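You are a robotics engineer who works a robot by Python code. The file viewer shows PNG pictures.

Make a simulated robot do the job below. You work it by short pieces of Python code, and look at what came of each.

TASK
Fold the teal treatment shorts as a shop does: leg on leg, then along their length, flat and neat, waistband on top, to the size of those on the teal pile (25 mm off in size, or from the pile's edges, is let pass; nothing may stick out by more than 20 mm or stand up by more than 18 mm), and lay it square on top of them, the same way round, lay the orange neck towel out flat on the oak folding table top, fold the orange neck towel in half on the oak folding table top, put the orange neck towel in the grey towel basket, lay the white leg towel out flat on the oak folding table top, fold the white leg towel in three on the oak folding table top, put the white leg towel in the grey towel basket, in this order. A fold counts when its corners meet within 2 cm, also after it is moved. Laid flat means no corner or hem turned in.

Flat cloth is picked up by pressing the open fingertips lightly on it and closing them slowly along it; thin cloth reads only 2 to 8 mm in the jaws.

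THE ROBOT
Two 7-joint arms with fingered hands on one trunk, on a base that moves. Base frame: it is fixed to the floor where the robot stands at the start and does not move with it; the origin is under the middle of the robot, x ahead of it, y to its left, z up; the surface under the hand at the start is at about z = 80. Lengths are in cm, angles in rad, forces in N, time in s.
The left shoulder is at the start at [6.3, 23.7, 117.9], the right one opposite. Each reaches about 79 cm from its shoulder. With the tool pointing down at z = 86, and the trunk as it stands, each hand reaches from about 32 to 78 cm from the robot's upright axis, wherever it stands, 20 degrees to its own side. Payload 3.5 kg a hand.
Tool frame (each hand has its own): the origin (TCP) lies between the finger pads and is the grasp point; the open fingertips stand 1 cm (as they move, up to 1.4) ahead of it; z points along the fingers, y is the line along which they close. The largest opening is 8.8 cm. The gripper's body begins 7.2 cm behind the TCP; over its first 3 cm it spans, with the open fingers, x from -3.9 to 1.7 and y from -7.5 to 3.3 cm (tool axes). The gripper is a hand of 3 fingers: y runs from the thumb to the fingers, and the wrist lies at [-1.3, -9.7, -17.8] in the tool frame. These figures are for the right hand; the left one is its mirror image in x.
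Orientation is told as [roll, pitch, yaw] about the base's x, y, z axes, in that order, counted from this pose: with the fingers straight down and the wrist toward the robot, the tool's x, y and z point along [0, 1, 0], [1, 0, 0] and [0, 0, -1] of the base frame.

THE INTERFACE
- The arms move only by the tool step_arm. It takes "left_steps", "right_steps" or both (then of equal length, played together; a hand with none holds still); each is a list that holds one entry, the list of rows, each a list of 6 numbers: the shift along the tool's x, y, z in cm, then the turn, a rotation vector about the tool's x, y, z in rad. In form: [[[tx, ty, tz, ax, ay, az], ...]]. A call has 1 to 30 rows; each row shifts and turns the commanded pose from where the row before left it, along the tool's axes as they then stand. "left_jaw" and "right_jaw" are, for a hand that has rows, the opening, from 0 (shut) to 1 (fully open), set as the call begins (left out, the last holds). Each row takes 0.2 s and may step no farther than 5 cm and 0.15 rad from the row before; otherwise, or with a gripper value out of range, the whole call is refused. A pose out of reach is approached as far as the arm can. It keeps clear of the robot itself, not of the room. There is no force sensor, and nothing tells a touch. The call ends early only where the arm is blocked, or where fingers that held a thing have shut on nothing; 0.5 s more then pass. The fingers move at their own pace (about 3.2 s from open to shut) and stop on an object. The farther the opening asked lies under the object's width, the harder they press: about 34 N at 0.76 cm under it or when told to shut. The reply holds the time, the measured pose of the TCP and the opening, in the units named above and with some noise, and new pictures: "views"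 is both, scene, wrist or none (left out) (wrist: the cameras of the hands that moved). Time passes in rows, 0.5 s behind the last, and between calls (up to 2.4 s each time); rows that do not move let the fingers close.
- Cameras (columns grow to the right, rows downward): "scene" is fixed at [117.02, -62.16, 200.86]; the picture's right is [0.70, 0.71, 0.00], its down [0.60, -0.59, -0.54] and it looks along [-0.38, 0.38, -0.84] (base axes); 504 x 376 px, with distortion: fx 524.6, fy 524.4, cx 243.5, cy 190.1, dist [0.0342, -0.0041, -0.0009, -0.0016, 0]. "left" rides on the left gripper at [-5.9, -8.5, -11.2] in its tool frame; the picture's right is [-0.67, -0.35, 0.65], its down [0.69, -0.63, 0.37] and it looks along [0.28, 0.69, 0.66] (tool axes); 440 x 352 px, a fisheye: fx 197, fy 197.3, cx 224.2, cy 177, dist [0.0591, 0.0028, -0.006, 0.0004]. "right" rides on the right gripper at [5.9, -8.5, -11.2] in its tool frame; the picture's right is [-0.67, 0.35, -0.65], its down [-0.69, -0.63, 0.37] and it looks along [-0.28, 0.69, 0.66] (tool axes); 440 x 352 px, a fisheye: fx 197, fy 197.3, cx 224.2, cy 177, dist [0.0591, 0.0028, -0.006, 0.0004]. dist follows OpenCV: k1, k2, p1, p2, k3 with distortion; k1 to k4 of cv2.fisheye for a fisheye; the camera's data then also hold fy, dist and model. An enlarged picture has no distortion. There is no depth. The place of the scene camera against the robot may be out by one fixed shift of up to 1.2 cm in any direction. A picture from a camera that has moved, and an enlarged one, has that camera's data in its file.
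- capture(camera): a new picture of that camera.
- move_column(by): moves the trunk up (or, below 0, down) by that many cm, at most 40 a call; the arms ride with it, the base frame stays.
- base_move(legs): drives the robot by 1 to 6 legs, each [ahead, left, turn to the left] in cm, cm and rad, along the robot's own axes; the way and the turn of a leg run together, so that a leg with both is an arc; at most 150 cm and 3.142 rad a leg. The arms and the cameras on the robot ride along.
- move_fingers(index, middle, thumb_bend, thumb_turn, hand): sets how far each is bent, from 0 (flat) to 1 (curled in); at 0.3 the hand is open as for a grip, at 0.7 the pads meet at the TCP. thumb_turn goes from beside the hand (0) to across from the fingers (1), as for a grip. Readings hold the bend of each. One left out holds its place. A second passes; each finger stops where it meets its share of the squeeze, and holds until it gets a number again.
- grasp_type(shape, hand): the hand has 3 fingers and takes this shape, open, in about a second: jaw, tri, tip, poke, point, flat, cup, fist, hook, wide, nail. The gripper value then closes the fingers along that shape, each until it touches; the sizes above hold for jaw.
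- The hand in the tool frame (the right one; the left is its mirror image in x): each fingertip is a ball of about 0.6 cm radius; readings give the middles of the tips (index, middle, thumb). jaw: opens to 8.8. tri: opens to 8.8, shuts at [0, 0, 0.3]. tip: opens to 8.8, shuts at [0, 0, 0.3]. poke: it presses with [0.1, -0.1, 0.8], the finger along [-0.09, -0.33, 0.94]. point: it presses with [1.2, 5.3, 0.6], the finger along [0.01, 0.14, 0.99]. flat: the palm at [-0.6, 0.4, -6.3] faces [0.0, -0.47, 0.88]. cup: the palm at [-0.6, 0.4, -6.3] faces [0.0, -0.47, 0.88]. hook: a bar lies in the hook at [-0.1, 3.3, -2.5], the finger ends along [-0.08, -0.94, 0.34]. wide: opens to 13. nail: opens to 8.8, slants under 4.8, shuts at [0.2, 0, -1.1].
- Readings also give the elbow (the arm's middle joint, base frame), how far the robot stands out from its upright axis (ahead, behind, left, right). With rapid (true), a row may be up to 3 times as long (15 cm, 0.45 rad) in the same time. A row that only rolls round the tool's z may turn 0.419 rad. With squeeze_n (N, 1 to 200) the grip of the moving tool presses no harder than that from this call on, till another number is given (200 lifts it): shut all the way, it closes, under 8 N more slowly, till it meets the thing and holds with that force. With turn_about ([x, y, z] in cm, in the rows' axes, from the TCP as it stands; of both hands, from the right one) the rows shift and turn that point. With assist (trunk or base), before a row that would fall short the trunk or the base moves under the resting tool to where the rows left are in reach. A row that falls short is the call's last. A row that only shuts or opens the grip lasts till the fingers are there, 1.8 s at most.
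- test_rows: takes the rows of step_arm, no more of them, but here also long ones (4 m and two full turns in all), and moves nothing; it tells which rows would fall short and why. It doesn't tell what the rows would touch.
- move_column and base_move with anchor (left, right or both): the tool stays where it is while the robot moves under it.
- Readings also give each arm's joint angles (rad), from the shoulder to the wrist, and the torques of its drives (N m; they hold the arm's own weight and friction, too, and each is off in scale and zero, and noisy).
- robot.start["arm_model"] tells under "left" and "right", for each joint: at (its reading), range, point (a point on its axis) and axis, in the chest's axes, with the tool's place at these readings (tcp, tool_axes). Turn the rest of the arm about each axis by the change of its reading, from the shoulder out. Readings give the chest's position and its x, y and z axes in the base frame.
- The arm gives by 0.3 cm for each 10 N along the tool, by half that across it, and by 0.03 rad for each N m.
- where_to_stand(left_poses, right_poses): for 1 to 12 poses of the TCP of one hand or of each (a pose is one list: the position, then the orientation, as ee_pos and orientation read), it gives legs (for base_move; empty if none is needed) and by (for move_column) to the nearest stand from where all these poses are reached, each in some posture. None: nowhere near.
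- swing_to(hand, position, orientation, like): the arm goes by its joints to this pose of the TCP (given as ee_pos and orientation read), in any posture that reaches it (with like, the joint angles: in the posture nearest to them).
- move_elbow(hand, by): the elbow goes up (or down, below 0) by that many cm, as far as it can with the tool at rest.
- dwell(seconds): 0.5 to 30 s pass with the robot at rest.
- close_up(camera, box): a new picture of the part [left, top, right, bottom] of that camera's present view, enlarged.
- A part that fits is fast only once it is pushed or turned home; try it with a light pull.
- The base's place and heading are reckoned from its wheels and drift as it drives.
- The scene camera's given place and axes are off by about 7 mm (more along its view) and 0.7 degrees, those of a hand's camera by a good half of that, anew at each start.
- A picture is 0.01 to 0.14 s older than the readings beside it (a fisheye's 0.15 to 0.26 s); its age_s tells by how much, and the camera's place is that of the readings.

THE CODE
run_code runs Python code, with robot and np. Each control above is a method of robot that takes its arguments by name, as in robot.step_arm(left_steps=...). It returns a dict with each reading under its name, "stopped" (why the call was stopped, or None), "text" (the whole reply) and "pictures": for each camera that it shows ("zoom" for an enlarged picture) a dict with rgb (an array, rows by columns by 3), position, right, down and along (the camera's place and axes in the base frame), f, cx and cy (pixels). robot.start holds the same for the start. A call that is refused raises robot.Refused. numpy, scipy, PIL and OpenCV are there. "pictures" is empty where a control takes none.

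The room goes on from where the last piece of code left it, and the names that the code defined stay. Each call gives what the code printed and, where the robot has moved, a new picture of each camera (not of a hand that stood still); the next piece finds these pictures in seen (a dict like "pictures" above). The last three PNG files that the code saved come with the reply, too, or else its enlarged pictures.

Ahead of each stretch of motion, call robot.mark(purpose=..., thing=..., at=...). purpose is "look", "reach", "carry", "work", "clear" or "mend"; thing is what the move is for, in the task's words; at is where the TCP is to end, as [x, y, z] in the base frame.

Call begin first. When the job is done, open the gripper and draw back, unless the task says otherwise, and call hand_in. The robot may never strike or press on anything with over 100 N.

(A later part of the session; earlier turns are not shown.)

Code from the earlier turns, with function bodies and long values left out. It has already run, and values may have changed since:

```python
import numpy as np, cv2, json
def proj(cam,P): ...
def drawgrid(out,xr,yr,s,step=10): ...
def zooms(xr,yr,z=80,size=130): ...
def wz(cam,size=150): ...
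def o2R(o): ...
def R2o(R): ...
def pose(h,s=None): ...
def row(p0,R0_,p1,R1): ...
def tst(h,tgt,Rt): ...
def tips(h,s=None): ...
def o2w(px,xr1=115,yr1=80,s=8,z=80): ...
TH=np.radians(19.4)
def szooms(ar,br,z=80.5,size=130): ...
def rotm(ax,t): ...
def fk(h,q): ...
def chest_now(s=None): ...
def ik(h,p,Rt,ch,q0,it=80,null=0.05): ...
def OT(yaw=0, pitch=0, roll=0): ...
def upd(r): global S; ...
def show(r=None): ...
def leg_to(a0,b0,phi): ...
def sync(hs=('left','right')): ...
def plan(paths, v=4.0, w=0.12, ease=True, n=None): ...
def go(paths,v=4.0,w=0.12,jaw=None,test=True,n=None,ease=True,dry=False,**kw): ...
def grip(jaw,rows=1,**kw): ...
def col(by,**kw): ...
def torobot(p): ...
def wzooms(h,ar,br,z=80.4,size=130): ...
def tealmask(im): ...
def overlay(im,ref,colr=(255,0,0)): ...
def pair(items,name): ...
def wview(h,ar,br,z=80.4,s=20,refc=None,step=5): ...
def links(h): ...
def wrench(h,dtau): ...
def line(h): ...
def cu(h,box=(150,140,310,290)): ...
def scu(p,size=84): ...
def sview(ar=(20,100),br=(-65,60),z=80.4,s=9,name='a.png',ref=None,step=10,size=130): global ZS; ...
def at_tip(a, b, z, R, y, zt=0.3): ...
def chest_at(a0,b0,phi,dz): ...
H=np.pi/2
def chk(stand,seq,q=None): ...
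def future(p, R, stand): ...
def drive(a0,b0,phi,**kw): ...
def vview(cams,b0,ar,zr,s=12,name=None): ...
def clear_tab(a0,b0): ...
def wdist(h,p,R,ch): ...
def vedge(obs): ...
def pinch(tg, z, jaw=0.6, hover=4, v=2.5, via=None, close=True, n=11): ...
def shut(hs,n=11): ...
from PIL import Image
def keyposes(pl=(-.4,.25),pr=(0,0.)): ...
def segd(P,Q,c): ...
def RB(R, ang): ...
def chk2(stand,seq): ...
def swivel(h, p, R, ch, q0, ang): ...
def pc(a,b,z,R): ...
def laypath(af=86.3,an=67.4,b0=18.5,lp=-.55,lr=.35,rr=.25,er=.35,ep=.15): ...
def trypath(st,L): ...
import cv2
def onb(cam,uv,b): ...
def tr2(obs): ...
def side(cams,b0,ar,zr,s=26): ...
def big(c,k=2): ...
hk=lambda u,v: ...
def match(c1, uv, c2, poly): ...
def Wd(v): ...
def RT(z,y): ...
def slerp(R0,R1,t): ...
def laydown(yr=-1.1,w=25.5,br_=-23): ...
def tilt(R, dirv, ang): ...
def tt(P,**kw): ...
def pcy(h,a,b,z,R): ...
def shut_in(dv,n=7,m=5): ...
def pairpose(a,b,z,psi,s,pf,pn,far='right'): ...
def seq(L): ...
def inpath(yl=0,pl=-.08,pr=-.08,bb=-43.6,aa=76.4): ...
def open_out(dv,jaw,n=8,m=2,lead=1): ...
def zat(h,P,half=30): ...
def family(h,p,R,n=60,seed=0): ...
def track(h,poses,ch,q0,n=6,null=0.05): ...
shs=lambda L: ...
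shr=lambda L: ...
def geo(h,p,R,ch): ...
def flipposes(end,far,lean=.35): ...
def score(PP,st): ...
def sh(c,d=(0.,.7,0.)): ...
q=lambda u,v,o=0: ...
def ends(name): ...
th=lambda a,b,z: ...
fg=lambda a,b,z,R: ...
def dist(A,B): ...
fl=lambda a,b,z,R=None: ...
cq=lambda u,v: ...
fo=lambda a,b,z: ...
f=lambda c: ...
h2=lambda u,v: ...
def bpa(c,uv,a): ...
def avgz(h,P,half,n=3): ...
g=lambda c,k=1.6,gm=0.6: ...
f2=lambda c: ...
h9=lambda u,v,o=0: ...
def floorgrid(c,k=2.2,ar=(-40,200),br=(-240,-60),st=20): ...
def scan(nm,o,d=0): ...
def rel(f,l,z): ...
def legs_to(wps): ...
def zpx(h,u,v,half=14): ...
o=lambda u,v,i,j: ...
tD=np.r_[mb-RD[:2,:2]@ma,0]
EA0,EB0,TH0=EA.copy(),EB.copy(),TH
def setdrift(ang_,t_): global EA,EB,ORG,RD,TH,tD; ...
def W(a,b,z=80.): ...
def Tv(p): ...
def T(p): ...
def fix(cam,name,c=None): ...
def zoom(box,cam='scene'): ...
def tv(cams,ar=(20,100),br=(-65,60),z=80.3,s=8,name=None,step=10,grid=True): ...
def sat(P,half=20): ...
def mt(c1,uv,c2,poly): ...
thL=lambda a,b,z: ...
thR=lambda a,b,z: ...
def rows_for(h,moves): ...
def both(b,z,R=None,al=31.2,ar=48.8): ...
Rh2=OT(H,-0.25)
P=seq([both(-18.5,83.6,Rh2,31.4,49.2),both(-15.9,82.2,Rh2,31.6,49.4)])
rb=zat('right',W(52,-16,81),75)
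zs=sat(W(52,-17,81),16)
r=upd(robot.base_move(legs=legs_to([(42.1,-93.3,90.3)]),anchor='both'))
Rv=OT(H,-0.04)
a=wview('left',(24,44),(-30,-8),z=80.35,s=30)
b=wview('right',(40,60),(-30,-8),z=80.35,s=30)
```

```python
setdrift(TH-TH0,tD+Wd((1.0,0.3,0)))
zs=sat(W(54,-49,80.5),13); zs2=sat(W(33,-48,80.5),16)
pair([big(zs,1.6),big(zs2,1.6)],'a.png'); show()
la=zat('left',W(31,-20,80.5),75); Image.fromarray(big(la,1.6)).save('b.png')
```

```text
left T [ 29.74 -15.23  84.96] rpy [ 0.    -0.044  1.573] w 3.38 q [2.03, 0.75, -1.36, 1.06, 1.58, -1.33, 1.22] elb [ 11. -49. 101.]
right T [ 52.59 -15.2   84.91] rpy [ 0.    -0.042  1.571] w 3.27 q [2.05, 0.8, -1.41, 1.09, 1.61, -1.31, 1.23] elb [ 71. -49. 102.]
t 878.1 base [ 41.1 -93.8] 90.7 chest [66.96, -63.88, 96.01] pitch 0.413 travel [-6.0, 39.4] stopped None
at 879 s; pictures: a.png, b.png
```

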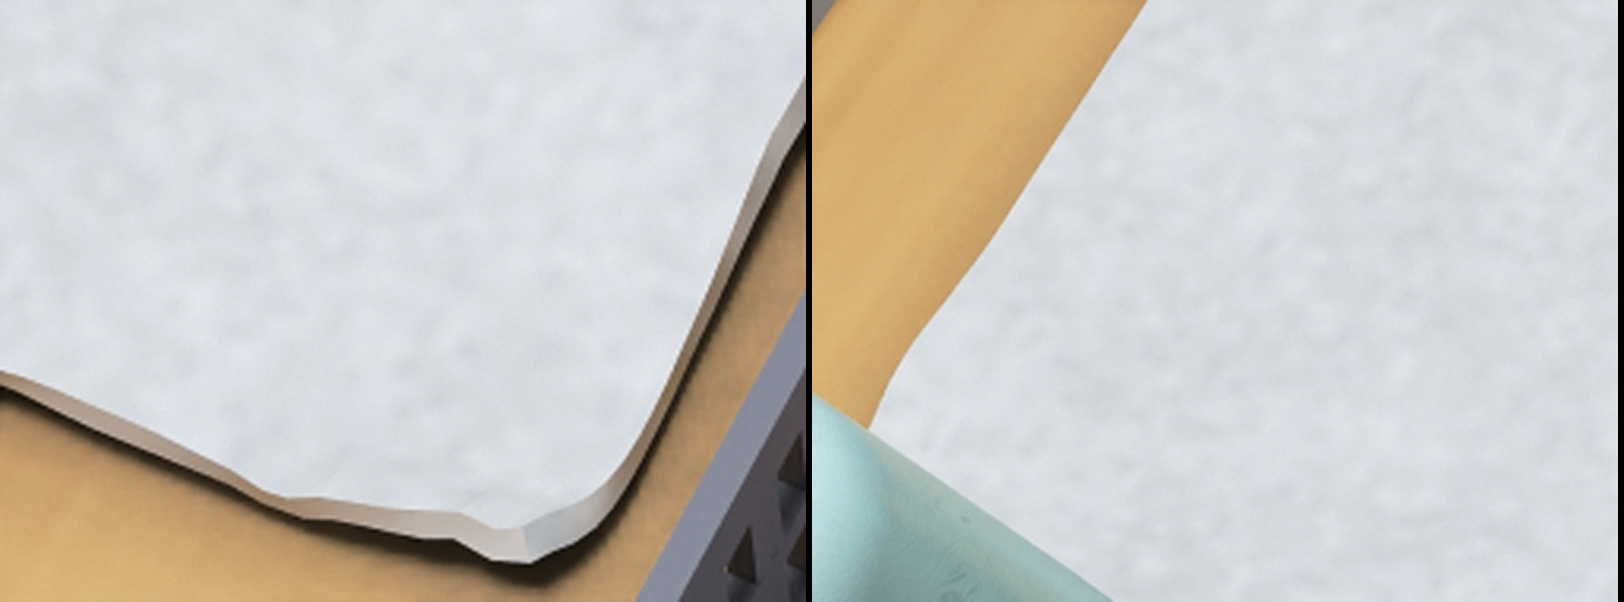

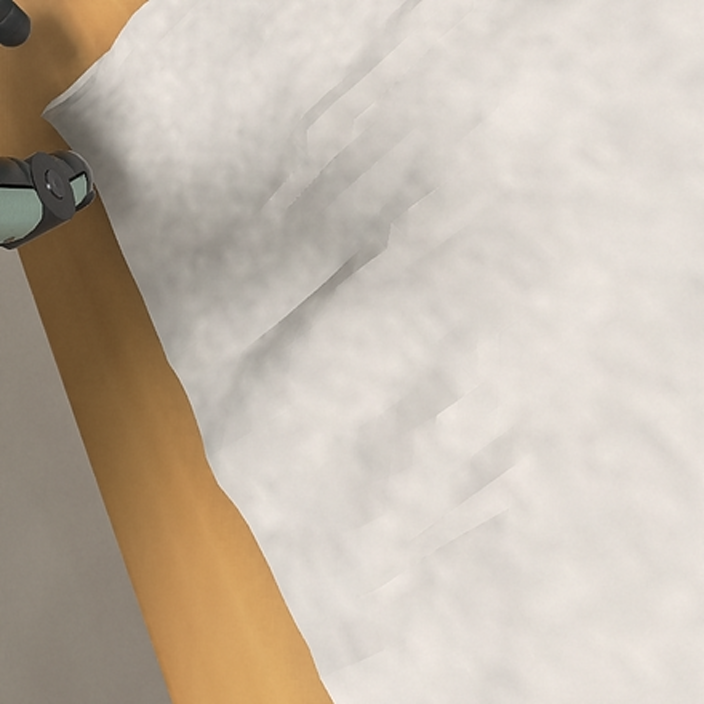

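```python
sync()
Y=H+0.05
Rv=OT(Y,-0.02)
robot.mark(purpose='reach',thing='white leg towel',at=W(53.1,-11.9,81).round(1).tolist())
go({'left':[(W(30.5,-14.3,82.6),Rv)],'right':[(W(53.1,-11.85,82.3),Rv)]},v=1.0)
for h in ('right','left'): print(line(h),[T(p).round(1) for p in tips(h)])
la=zat('left',W(30.5,-14,80.5),55); rb=zat('right',W(53,-12,80.5),55)
i1=g(la,1.6,.8); i2=g(rb,1.6,.8)
for im_,c,h in ((i1,la,'left'),(i2,rb,'right')):
    for p in tips(h):
        for z_ in (p[2],80.2):
            u=proj(c,np.r_[p[:2],z_])*1.6; cv2.circle(im_,(int(u[0]),int(u[1])),4,(255,0,0),-1)
pair([i1,i2],'a.png')
```

```text
r z 82.28 dz -0.02 a 53.09 b -11.86 tq [18.36, 5.84, 4.51, -0.6, -0.11, 0.17, 0.05] tipz [81.96 82.   82.01] [array([52.5, -9.6, 82. ]), array([53.8, -9.5, 82. ]), array([ 53.2, -14.2,  82. ])]
l z 82.58 dz -0.02 a 30.48 b -14.35 tq [16.51, 4.17, 4.73, 0.02, -0.28, -0.01, 0.11] tipz [82.25 82.29 82.34] [array([ 30.8, -12.2,  82.3]), array([ 29.5, -12. ,  82.3]), array([ 30.6, -16.6,  82.3])]
at 881 s; pictures: scene, right, left, a.png
```

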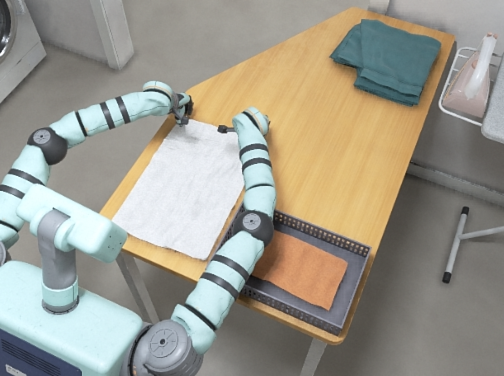

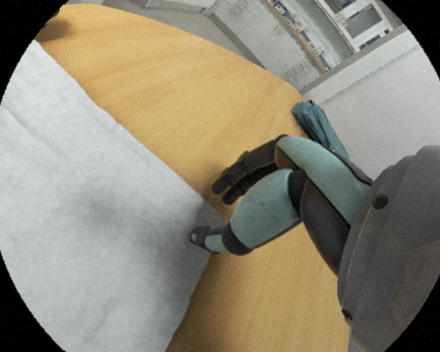

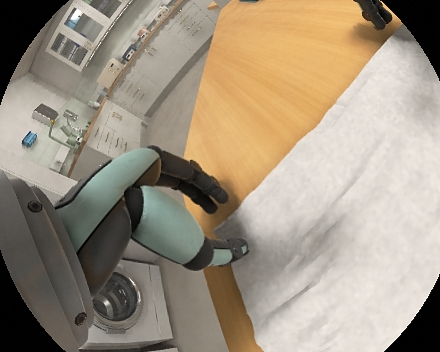

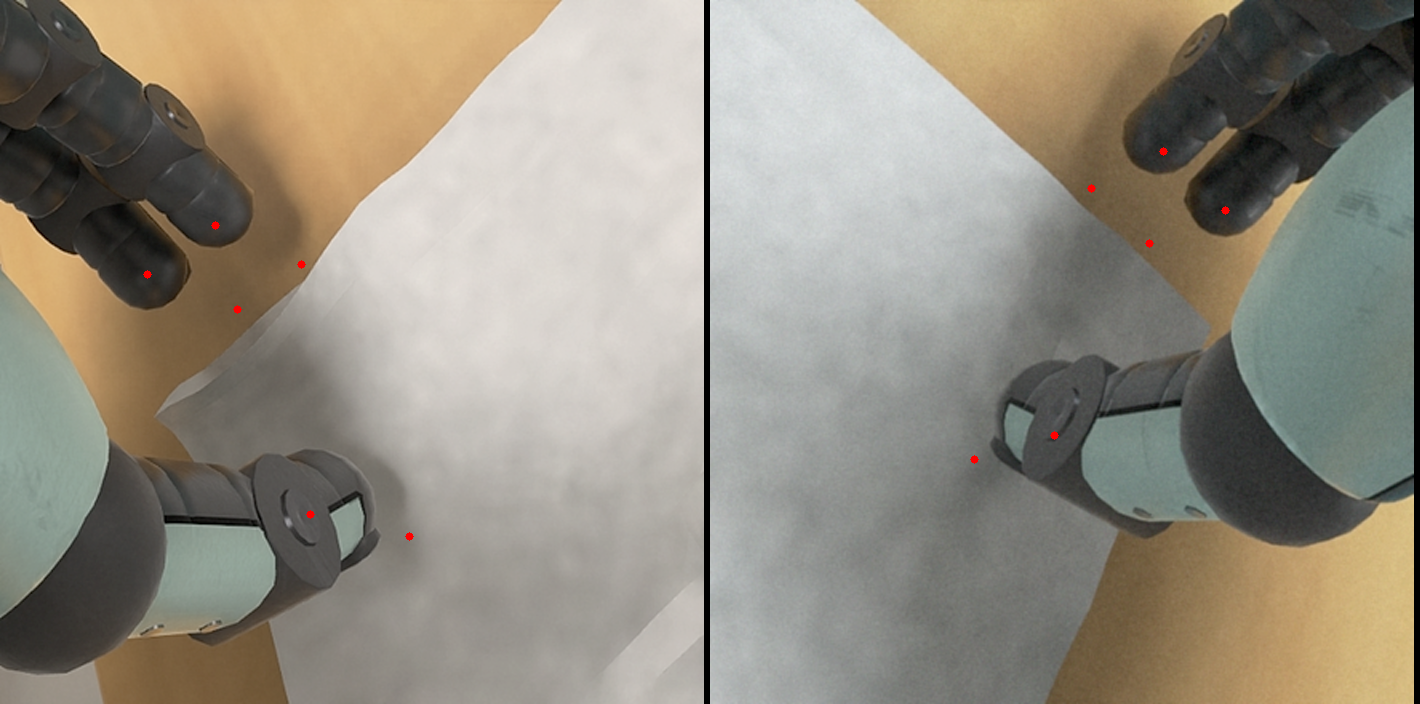

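```python
go({'left':[(W(30.5,-14.3,80.95),Rv)],'right':[(W(53.1,-11.85,81.0),Rv)]},v=.6,test=False)
for h in ('right','left'): print(line(h))
shut_in({'right':(0.07,-1.4,.04),'left':(0.07,-1.4,.04)},n=6,m=4)
robot.mark(purpose='work',thing='white leg towel',at=W(54.2,-32.4,82.8).round(1).tolist())
go({'left':[(W(30.6,-16.1,84),Rv)],'right':[(W(53.2,-13.7,84),Rv)]},v=1.0)
la=zat('left',W(30.5,-16.5,83),60); rb=zat('right',W(53,-14,83),60); ra=zat('right',W(30.5,-16,83.5),24); lb=zat('left',W(53,-14,83.5),24)
pair([g(la,1.6,.8),g(rb,1.6,.8)],'a.png'); pair([g(ra,1.6,.8),g(lb,1.6,.8)],'b.png')
```

```text
r z 81.21 dz 0.21 a 53.06 b -12.00 tq [15.35, 3.78, 3.75, -0.81, 0.04, -0.04, -0.03] tipz [80.89 80.93 80.94]
l z 81.19 dz 0.24 a 30.52 b -14.38 tq [13.57, 3.18, 3.6, -0.12, -0.03, -0.23, 0.03] tipz [80.86 80.9  80.95]
r z 81.29 dz 0.25 a 53.14 b -13.38 tq [15.22, 4.23, 3.84, -0.97, 0.0, -0.1, -0.04] tipz [80.84 80.91 80.98] 0.0 [[0.5, 0.43, 0.46], [-0.88, 0.15, 0.38], [-0.05, -0.85, 0.29]]
l z 81.26 dz 0.27 a 30.58 b -15.78 tq [13.28, 3.24, 3.65, 0.19, 0.0, -0.15, 0.13] tipz [80.94 80.92 81.02] 0.0 [[-0.52, 0.33, 0.33], [0.86, 0.34, 0.35], [-0.01, -1.0, 0.22]]
at 886 s; pictures: scene, right, left, a.png, b.png
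```

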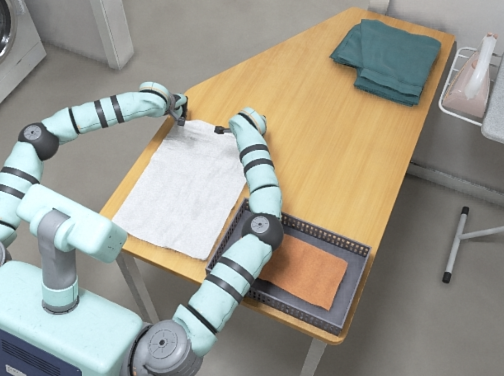

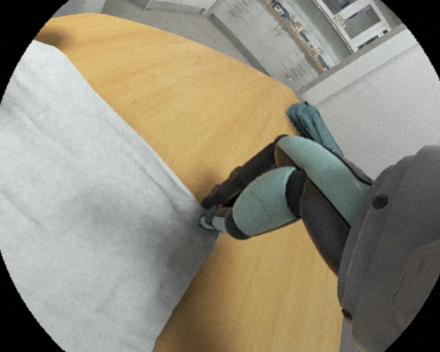

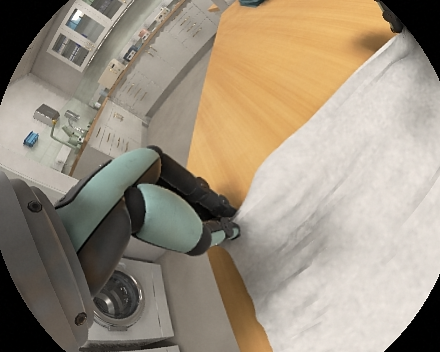

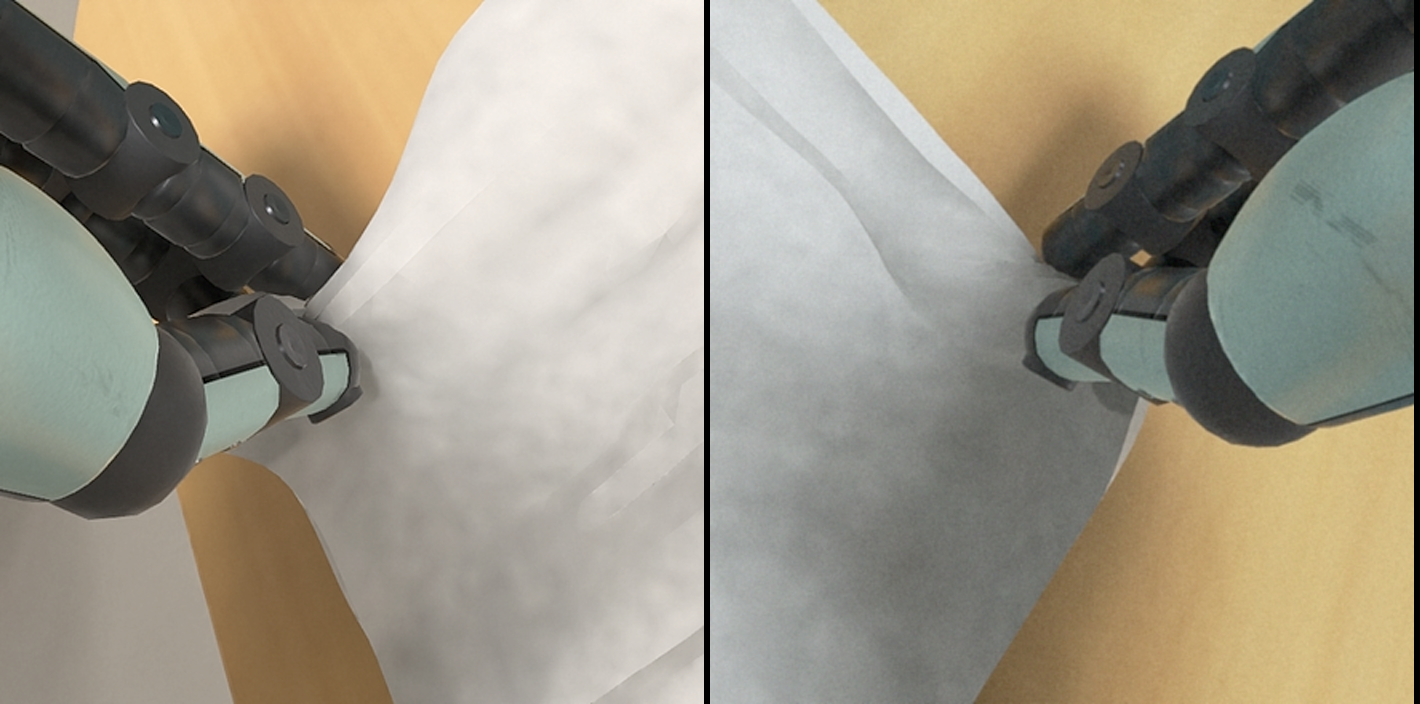

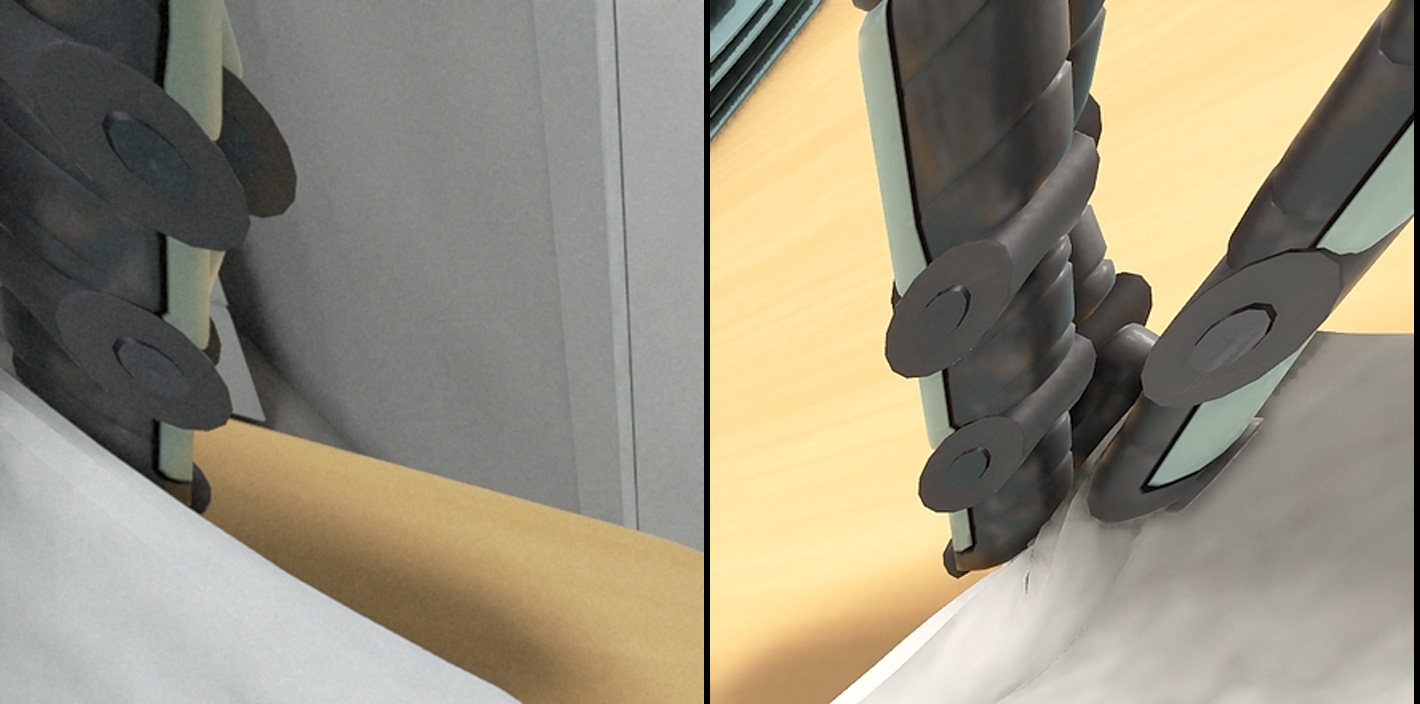

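```python
def two(bl,br,z,p,al,ar,Yl=None): 
    R=OT(Y if Yl is None else Yl,p); return {'left':(W(al,bl,z),R),'right':(W(ar,br,z),R)}
P=seq([two(-19.2,-16.8,88.2,-.08,30.7,53.45),two(-25.5,-23.0,90.2,-.16,30.85,53.75),two(-32,-29.6,87.6,-.25,31.05,54.0),two(-35.3,-32.9,83.6,-.3,31.15,54.15)])
go(P,v=2); show(); robot.dwell(seconds=0.5)
im=sview((22,62),(-60,-15),z=80.6,s=20,step=5)
a=wview('left',(24,46),(-46,-20),z=80.8,s=26); b=wview('right',(40,62),(-46,-20),z=80.8,s=26); pair([a,b],'b.png')
```

```text
left T [ 31.11 -35.25  83.56] rpy [-0.    -0.293  1.616] w 0.0 q [2.1, 1.08, -1.55, 2.23, 1.32, -1.75, 2.33] elb [  3. -54. 104.]
right T [ 54.09 -32.89  83.63] rpy [-0.002 -0.299  1.62 ] w 0.0 q [2.0, 1.25, -1.48, 2.22, 1.19, -1.52, 2.04] elb [ 83. -56. 103.]
t 889.9 base [ 41.1 -93.8] 90.7 chest [67.03, -64.02, 96.1] pitch 0.41 travel [-6.0, 39.4] stopped None
at 890 s; pictures: scene, right, left, a.png, b.png
```

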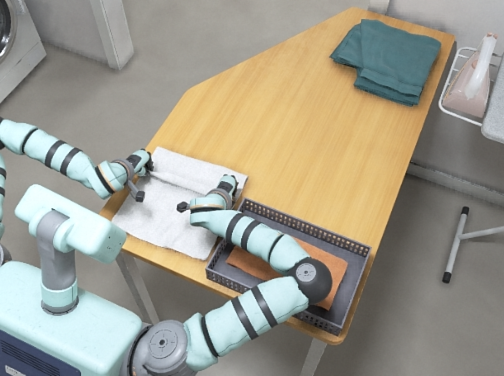

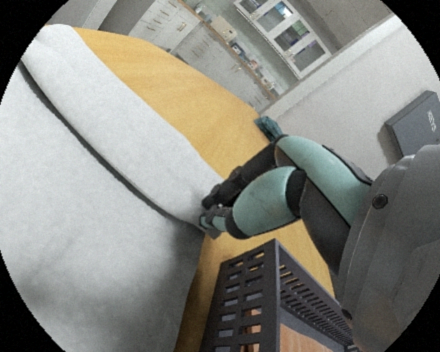

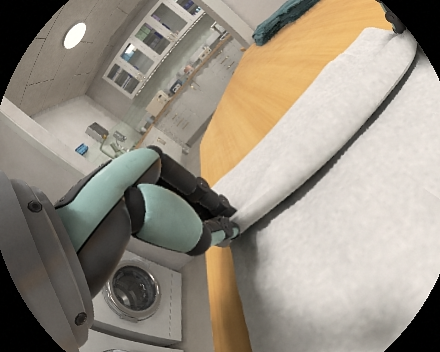

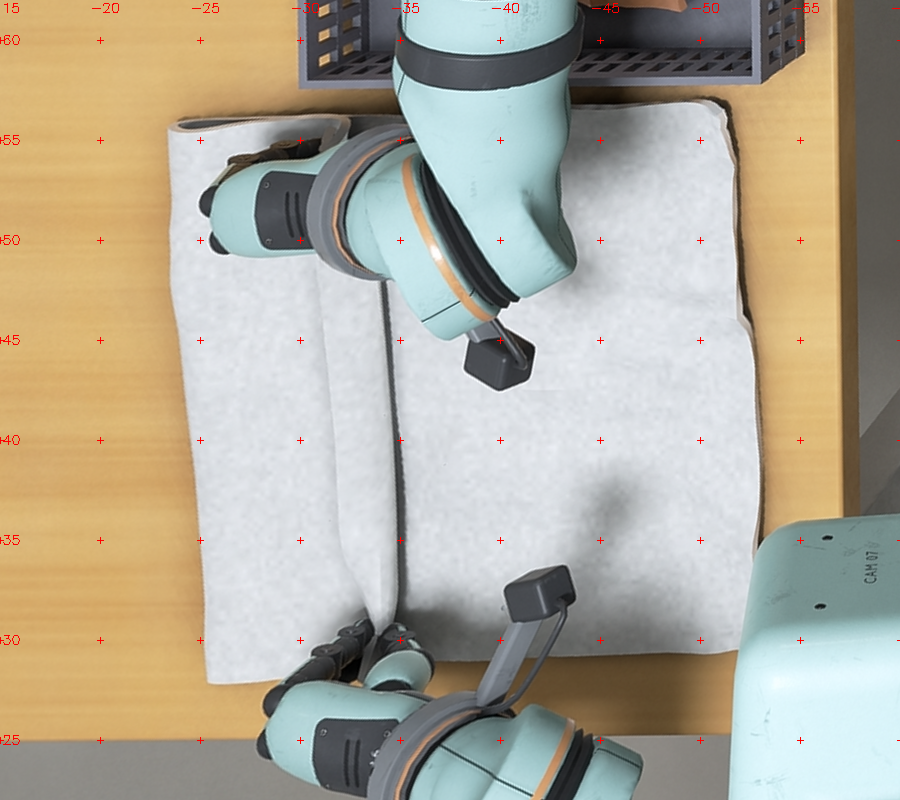

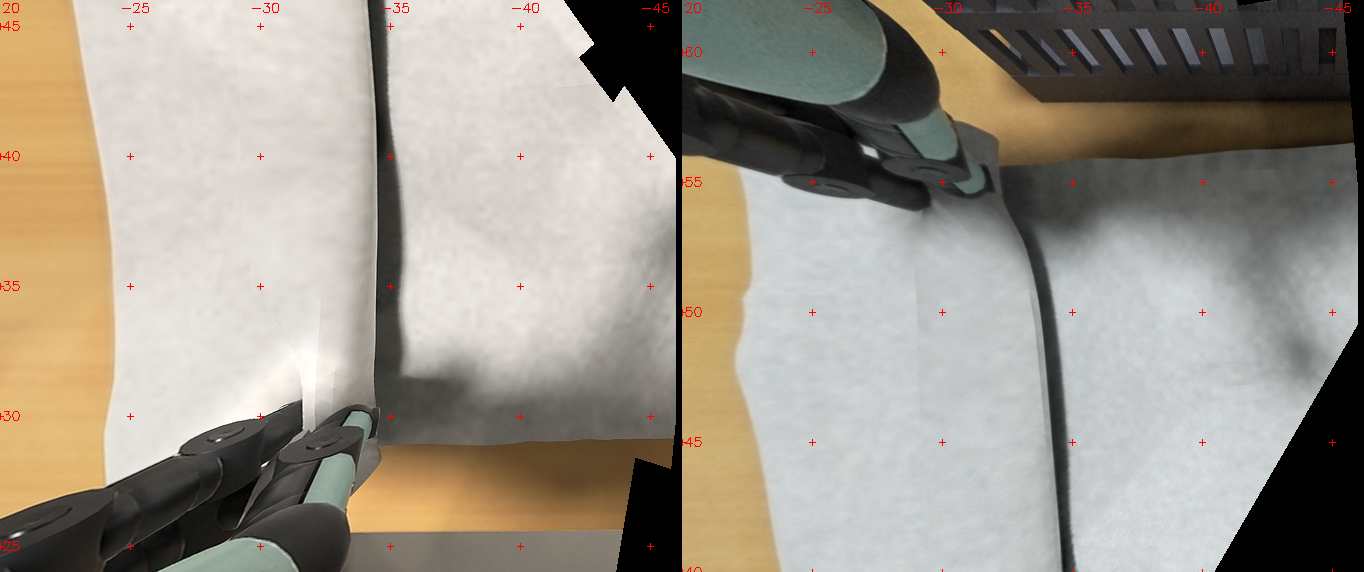

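```python
go(seq([two(-34.25,-32.1,82.9,-.3,31.1,54.1)]),v=.4,test=False)
robot.mark(purpose='clear',thing='white leg towel',at=W(54.1,-33,86).round(1).tolist())
open_out({'right':(0,0,2.2),'left':(0,0,2.2)},.6,n=8,m=2,lead=2)
im=sview((22,62),(-60,-15),z=80.7,s=20,step=5)
la=zat('left',W(34,-35,81),90); rb=zat('right',W(51,-34,81),90); pair([g(la,1.6,.8),g(rb,1.6,.8)],'b.png')
```

```text
r z 85.11 dz 0.01 a 54.11 b -32.12 tq [12.12, 2.55, 6.11, -1.34, -0.32, -0.11, 0.04] tipz [85.84 85.72 83.82] 5.28 [array([ 53.5, -29. ,  85.8]), array([ 54.8, -28.9,  85.7]), array([ 54.3, -35.2,  83.8])]
l z 85.07 dz -0.03 a 31.00 b -34.27 tq [11.53, 1.97, 5.24, -1.1, -0.55, -0.39, 0.11] tipz [85.67 85.65 83.88] 5.24 [array([ 31.4, -31.1,  85.7]), array([ 30. , -31. ,  85.6]), array([ 31.1, -37.4,  83.9])]
at 895 s; pictures: scene, right, left, a.png, b.png
```

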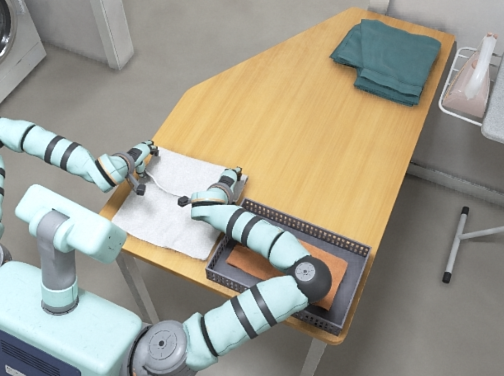

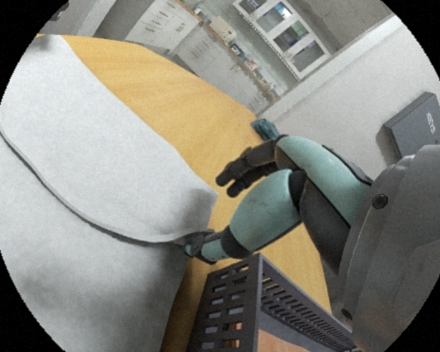

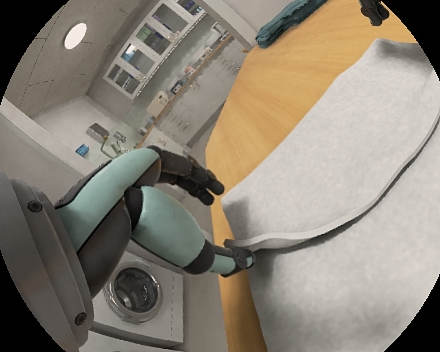

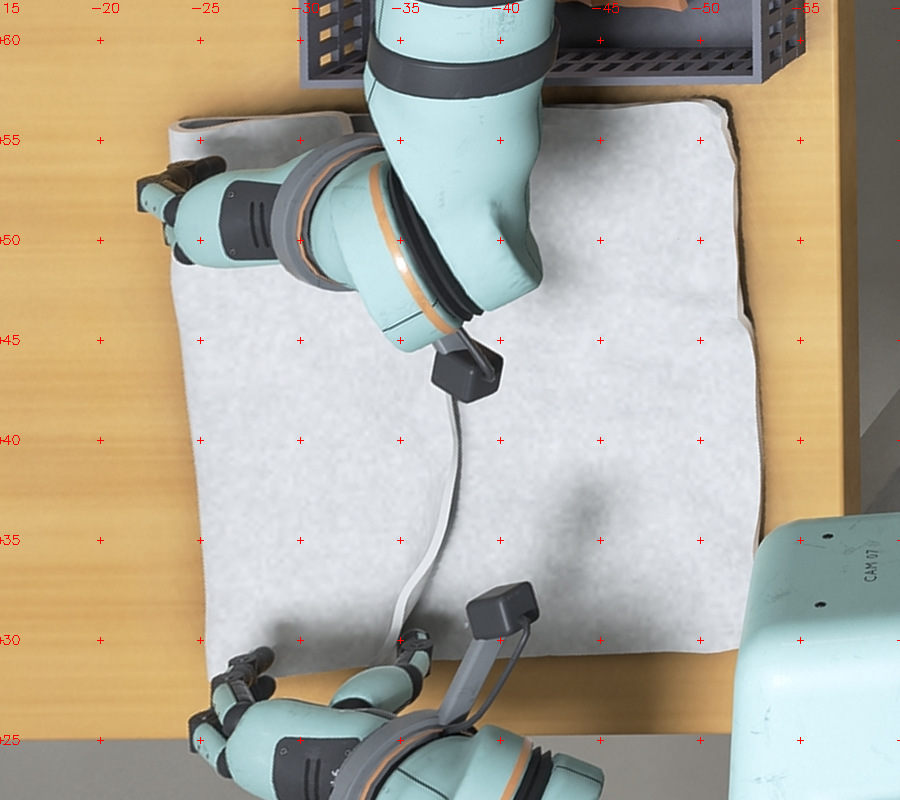

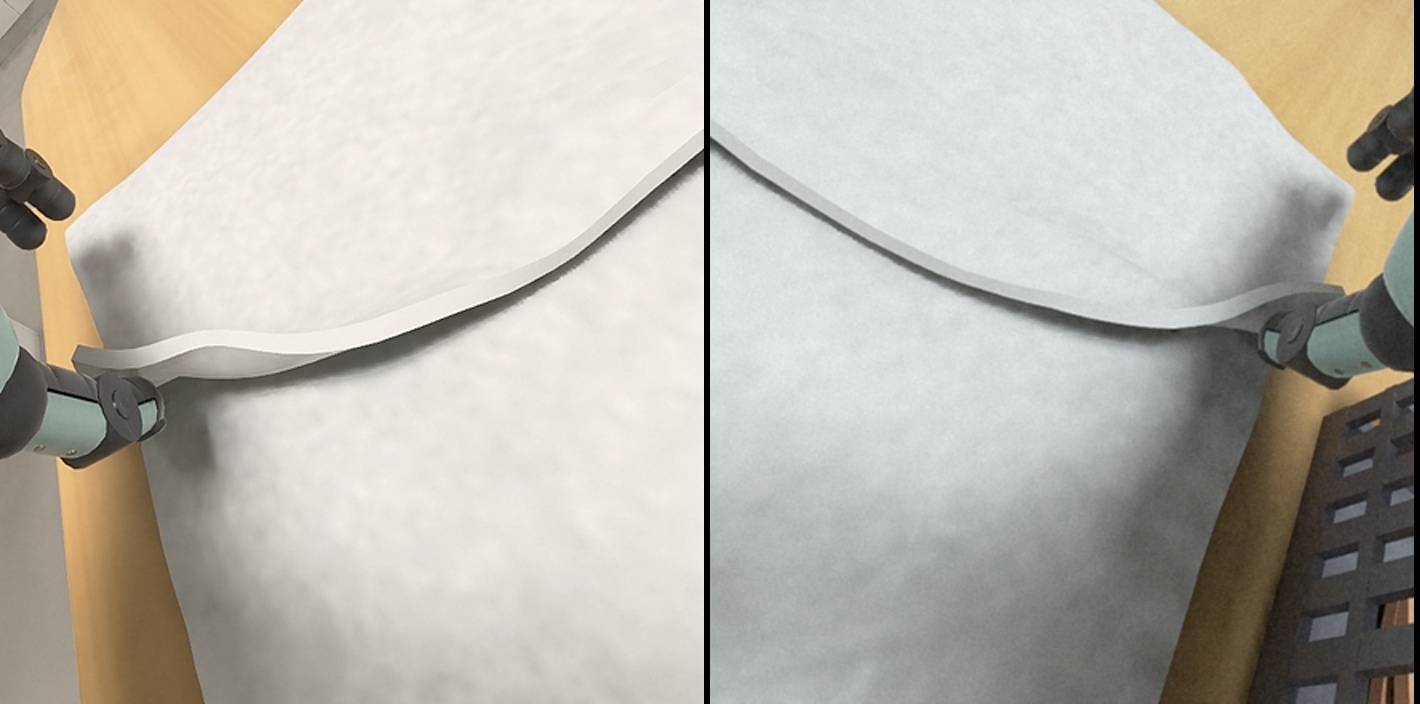

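```python
sync(); show()
```

```text
left T [ 31.   -34.27  85.07] rpy [ 0.    -0.295  1.616] w 5.24 q [2.12, 1.1, -1.52, 2.19, 1.35, -1.73, 2.26] elb [  2. -54. 105.]
right T [ 54.11 -32.12  85.11] rpy [-0.002 -0.3    1.62 ] w 5.28 q [2.04, 1.26, -1.48, 2.18, 1.23, -1.5, 2.0] elb [ 83. -56. 104.]
t 895.0 base [ 41.1 -93.8] 90.7 chest [67.03, -64.0, 96.05] pitch 0.411 travel [-6.0, 39.4] stopped None
at 895 s; pictures: none, as the robot has not moved
```

```python
im=sview((22,62),(-60,-18),z=80.8,s=18,step=5,name='a.png')
L=robot.capture(camera='left')['pictures']['left']; Rr=robot.capture(camera='right')['pictures']['right']
pair([g(L,1.6),g(Rr,1.6)],'b.png')
c=sat(W(42,-38,82),55); Image.fromarray(big(c,1.6)).save('c.png')
```

```text
at 895 s; pictures: a.png, b.png, c.png
```

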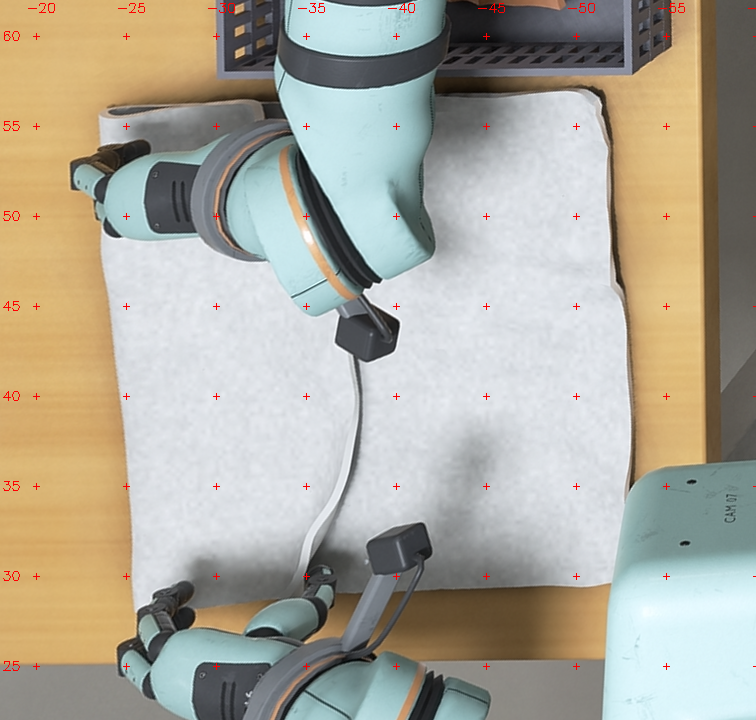

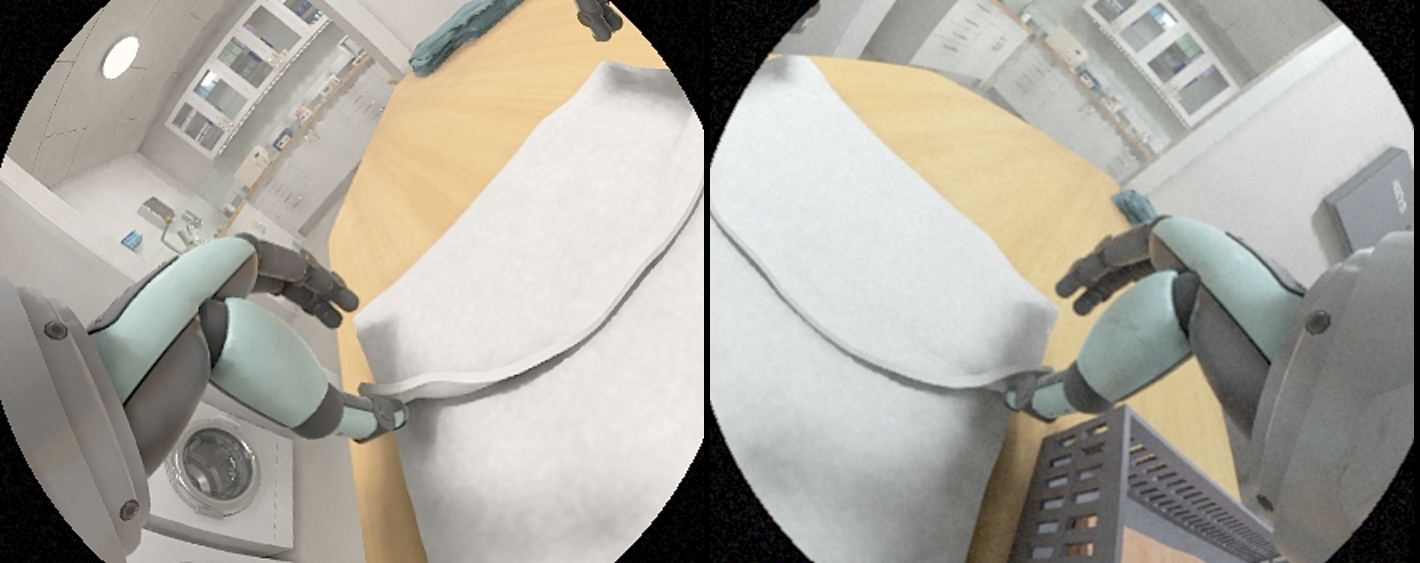

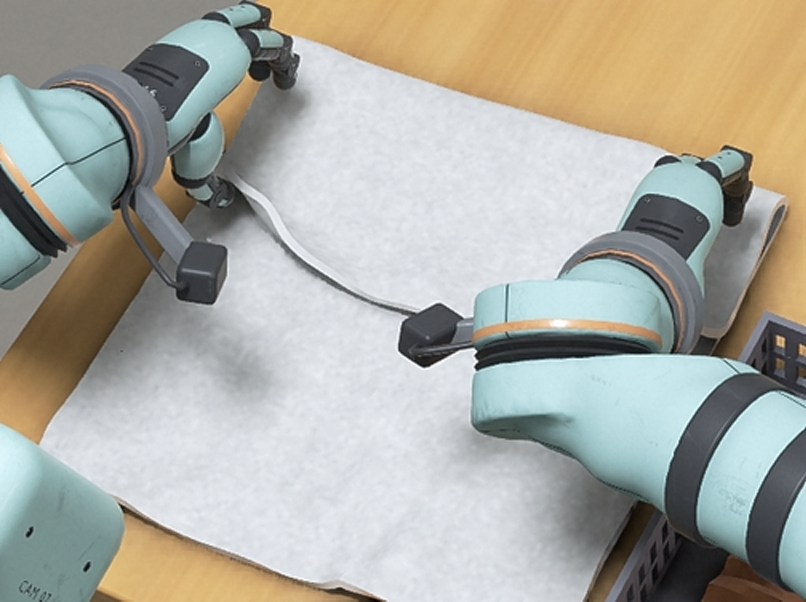

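```python
robot.mark(purpose='clear',thing='white leg towel',at=W(42.5,-38.5,86.5).tolist())
r=go(seq([two(-37.3,-35.1,85.1,-0.3,31.0,54.1),two(-39.6,-37.4,86.3,-0.25,31.0,54.1)]),n=7)
show()
im=sview((22,62),(-60,-18),z=80.8,s=18,step=5,name='a.png')
L=robot.capture(camera='left')['pictures']['left']; Rr=robot.capture(camera='right')['pictures']['right']
pair([g(L,1.6),g(Rr,1.6)],'b.png')
c=sat(W(42,-38,82),55); Image.fromarray(big(c,1.6)).save('c.png')
```

```text
left T [ 31.02 -39.63  86.37] rpy [-0.002 -0.253  1.623] w 5.24 q [2.21, 1.13, -1.51, 2.35, 1.53, -1.85, 2.41] elb [  2. -55. 107.]
right T [ 54.09 -37.44  86.31] rpy [ 0.002 -0.251  1.62 ] w 5.28 q [2.11, 1.31, -1.46, 2.35, 1.38, -1.62, 2.1] elb [ 84. -57. 106.]
t 896.8 base [ 41.1 -93.8] 90.7 chest [67.05, -64.05, 96.06] pitch 0.41 travel [-6.0, 39.4] stopped None
at 897 s; pictures: scene, right, left, a.png, b.png, c.png
```

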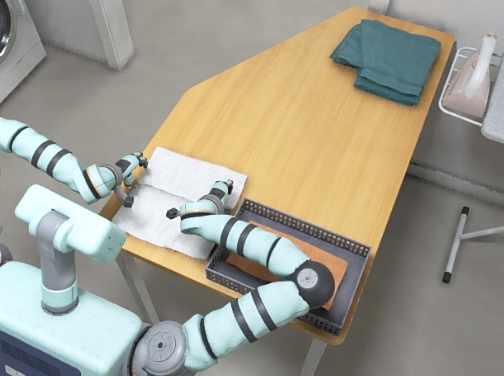

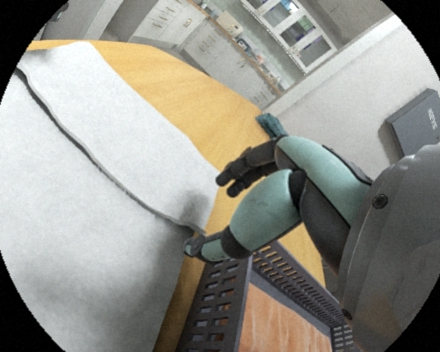

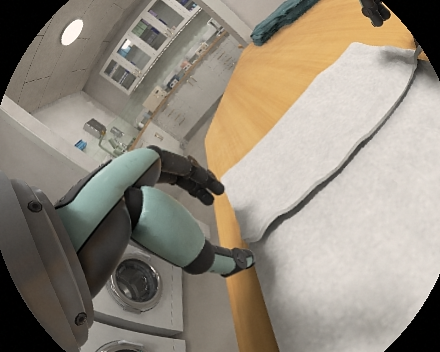

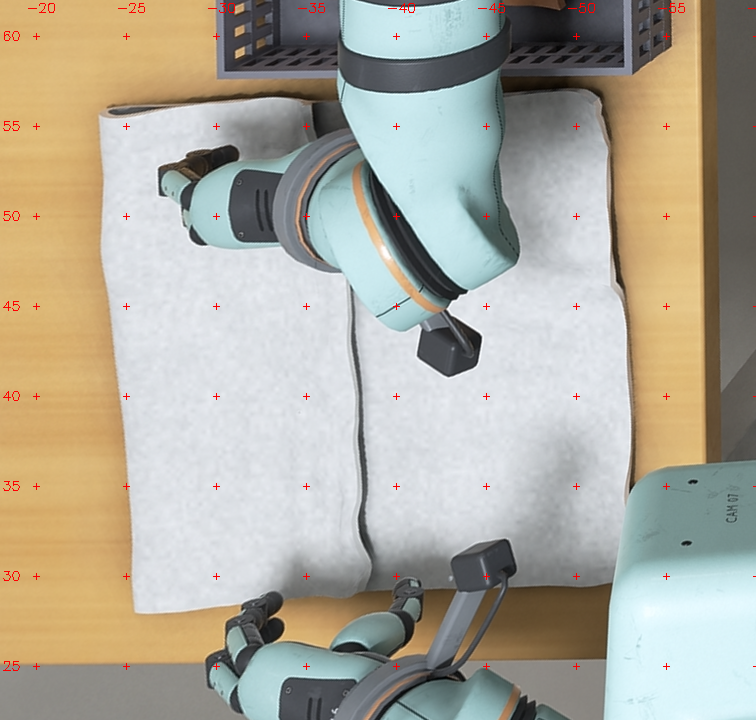

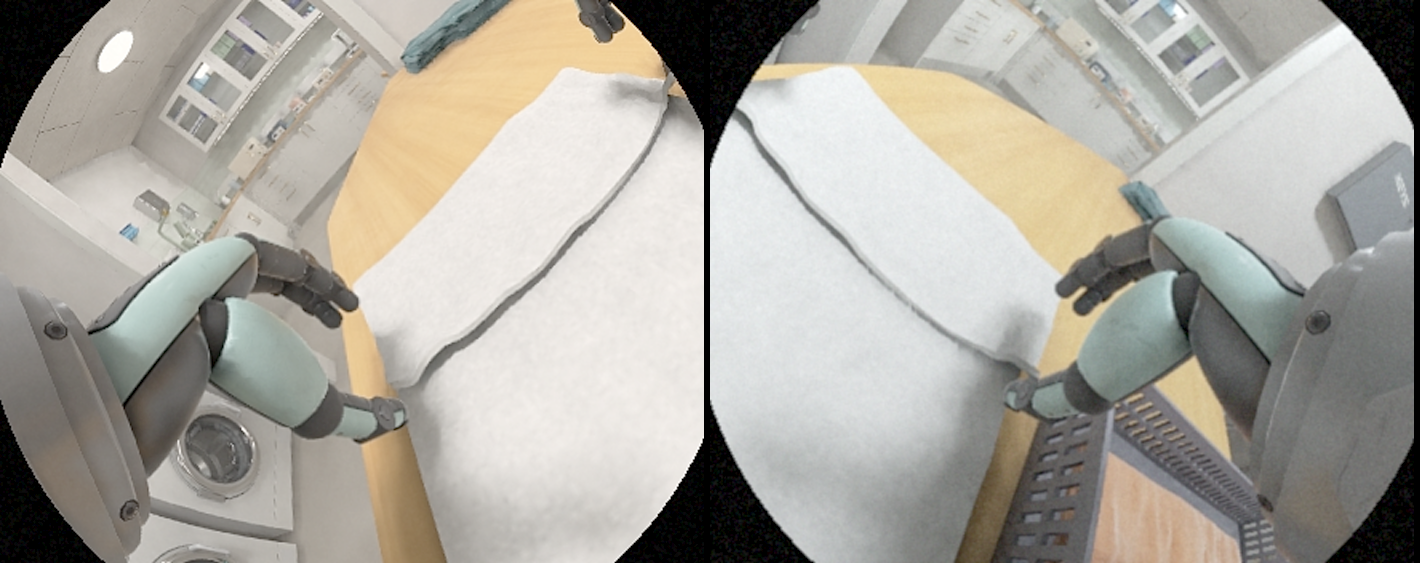

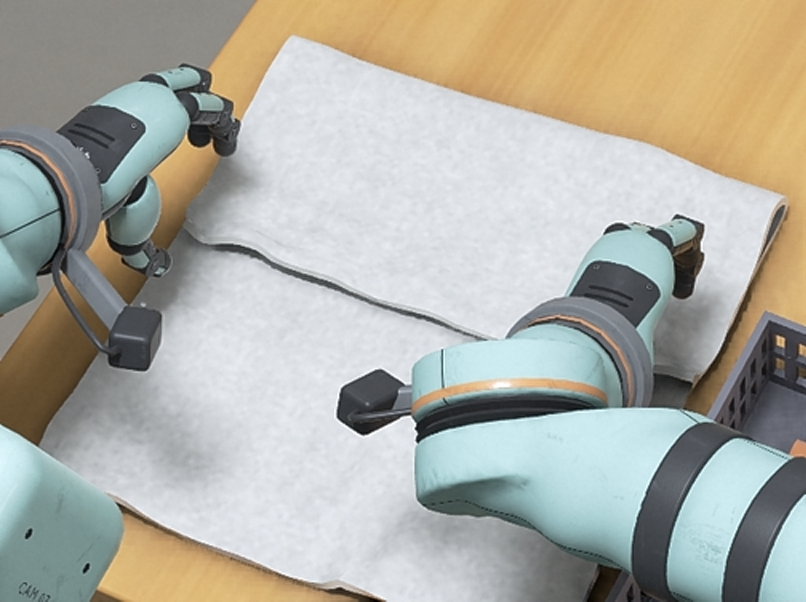

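```python
c1=sat(W(56.5,-31,81),16); c2=sat(W(29,-33,81),16)
c3=zat('right',W(56.3,-36.5,81),35); c4=zat('left',W(29,-38.5,81),35)
pair([g(c1,1.6),g(c2,1.6)],'a.png'); pair([g(c3,1.6),g(c4,1.6)],'b.png')
print(c1['rgb'].shape,c3['rgb'].shape)
a=wview('left',(25,60),(-58,-20),z=81.0,s=18); b=wview('right',(25,60),(-58,-20),z=81.0,s=18)
pair([a,b],'c.png')
```

```text
(376, 504, 3) (440, 440, 3)
at 897 s; pictures: a.png, b.png, c.png
```

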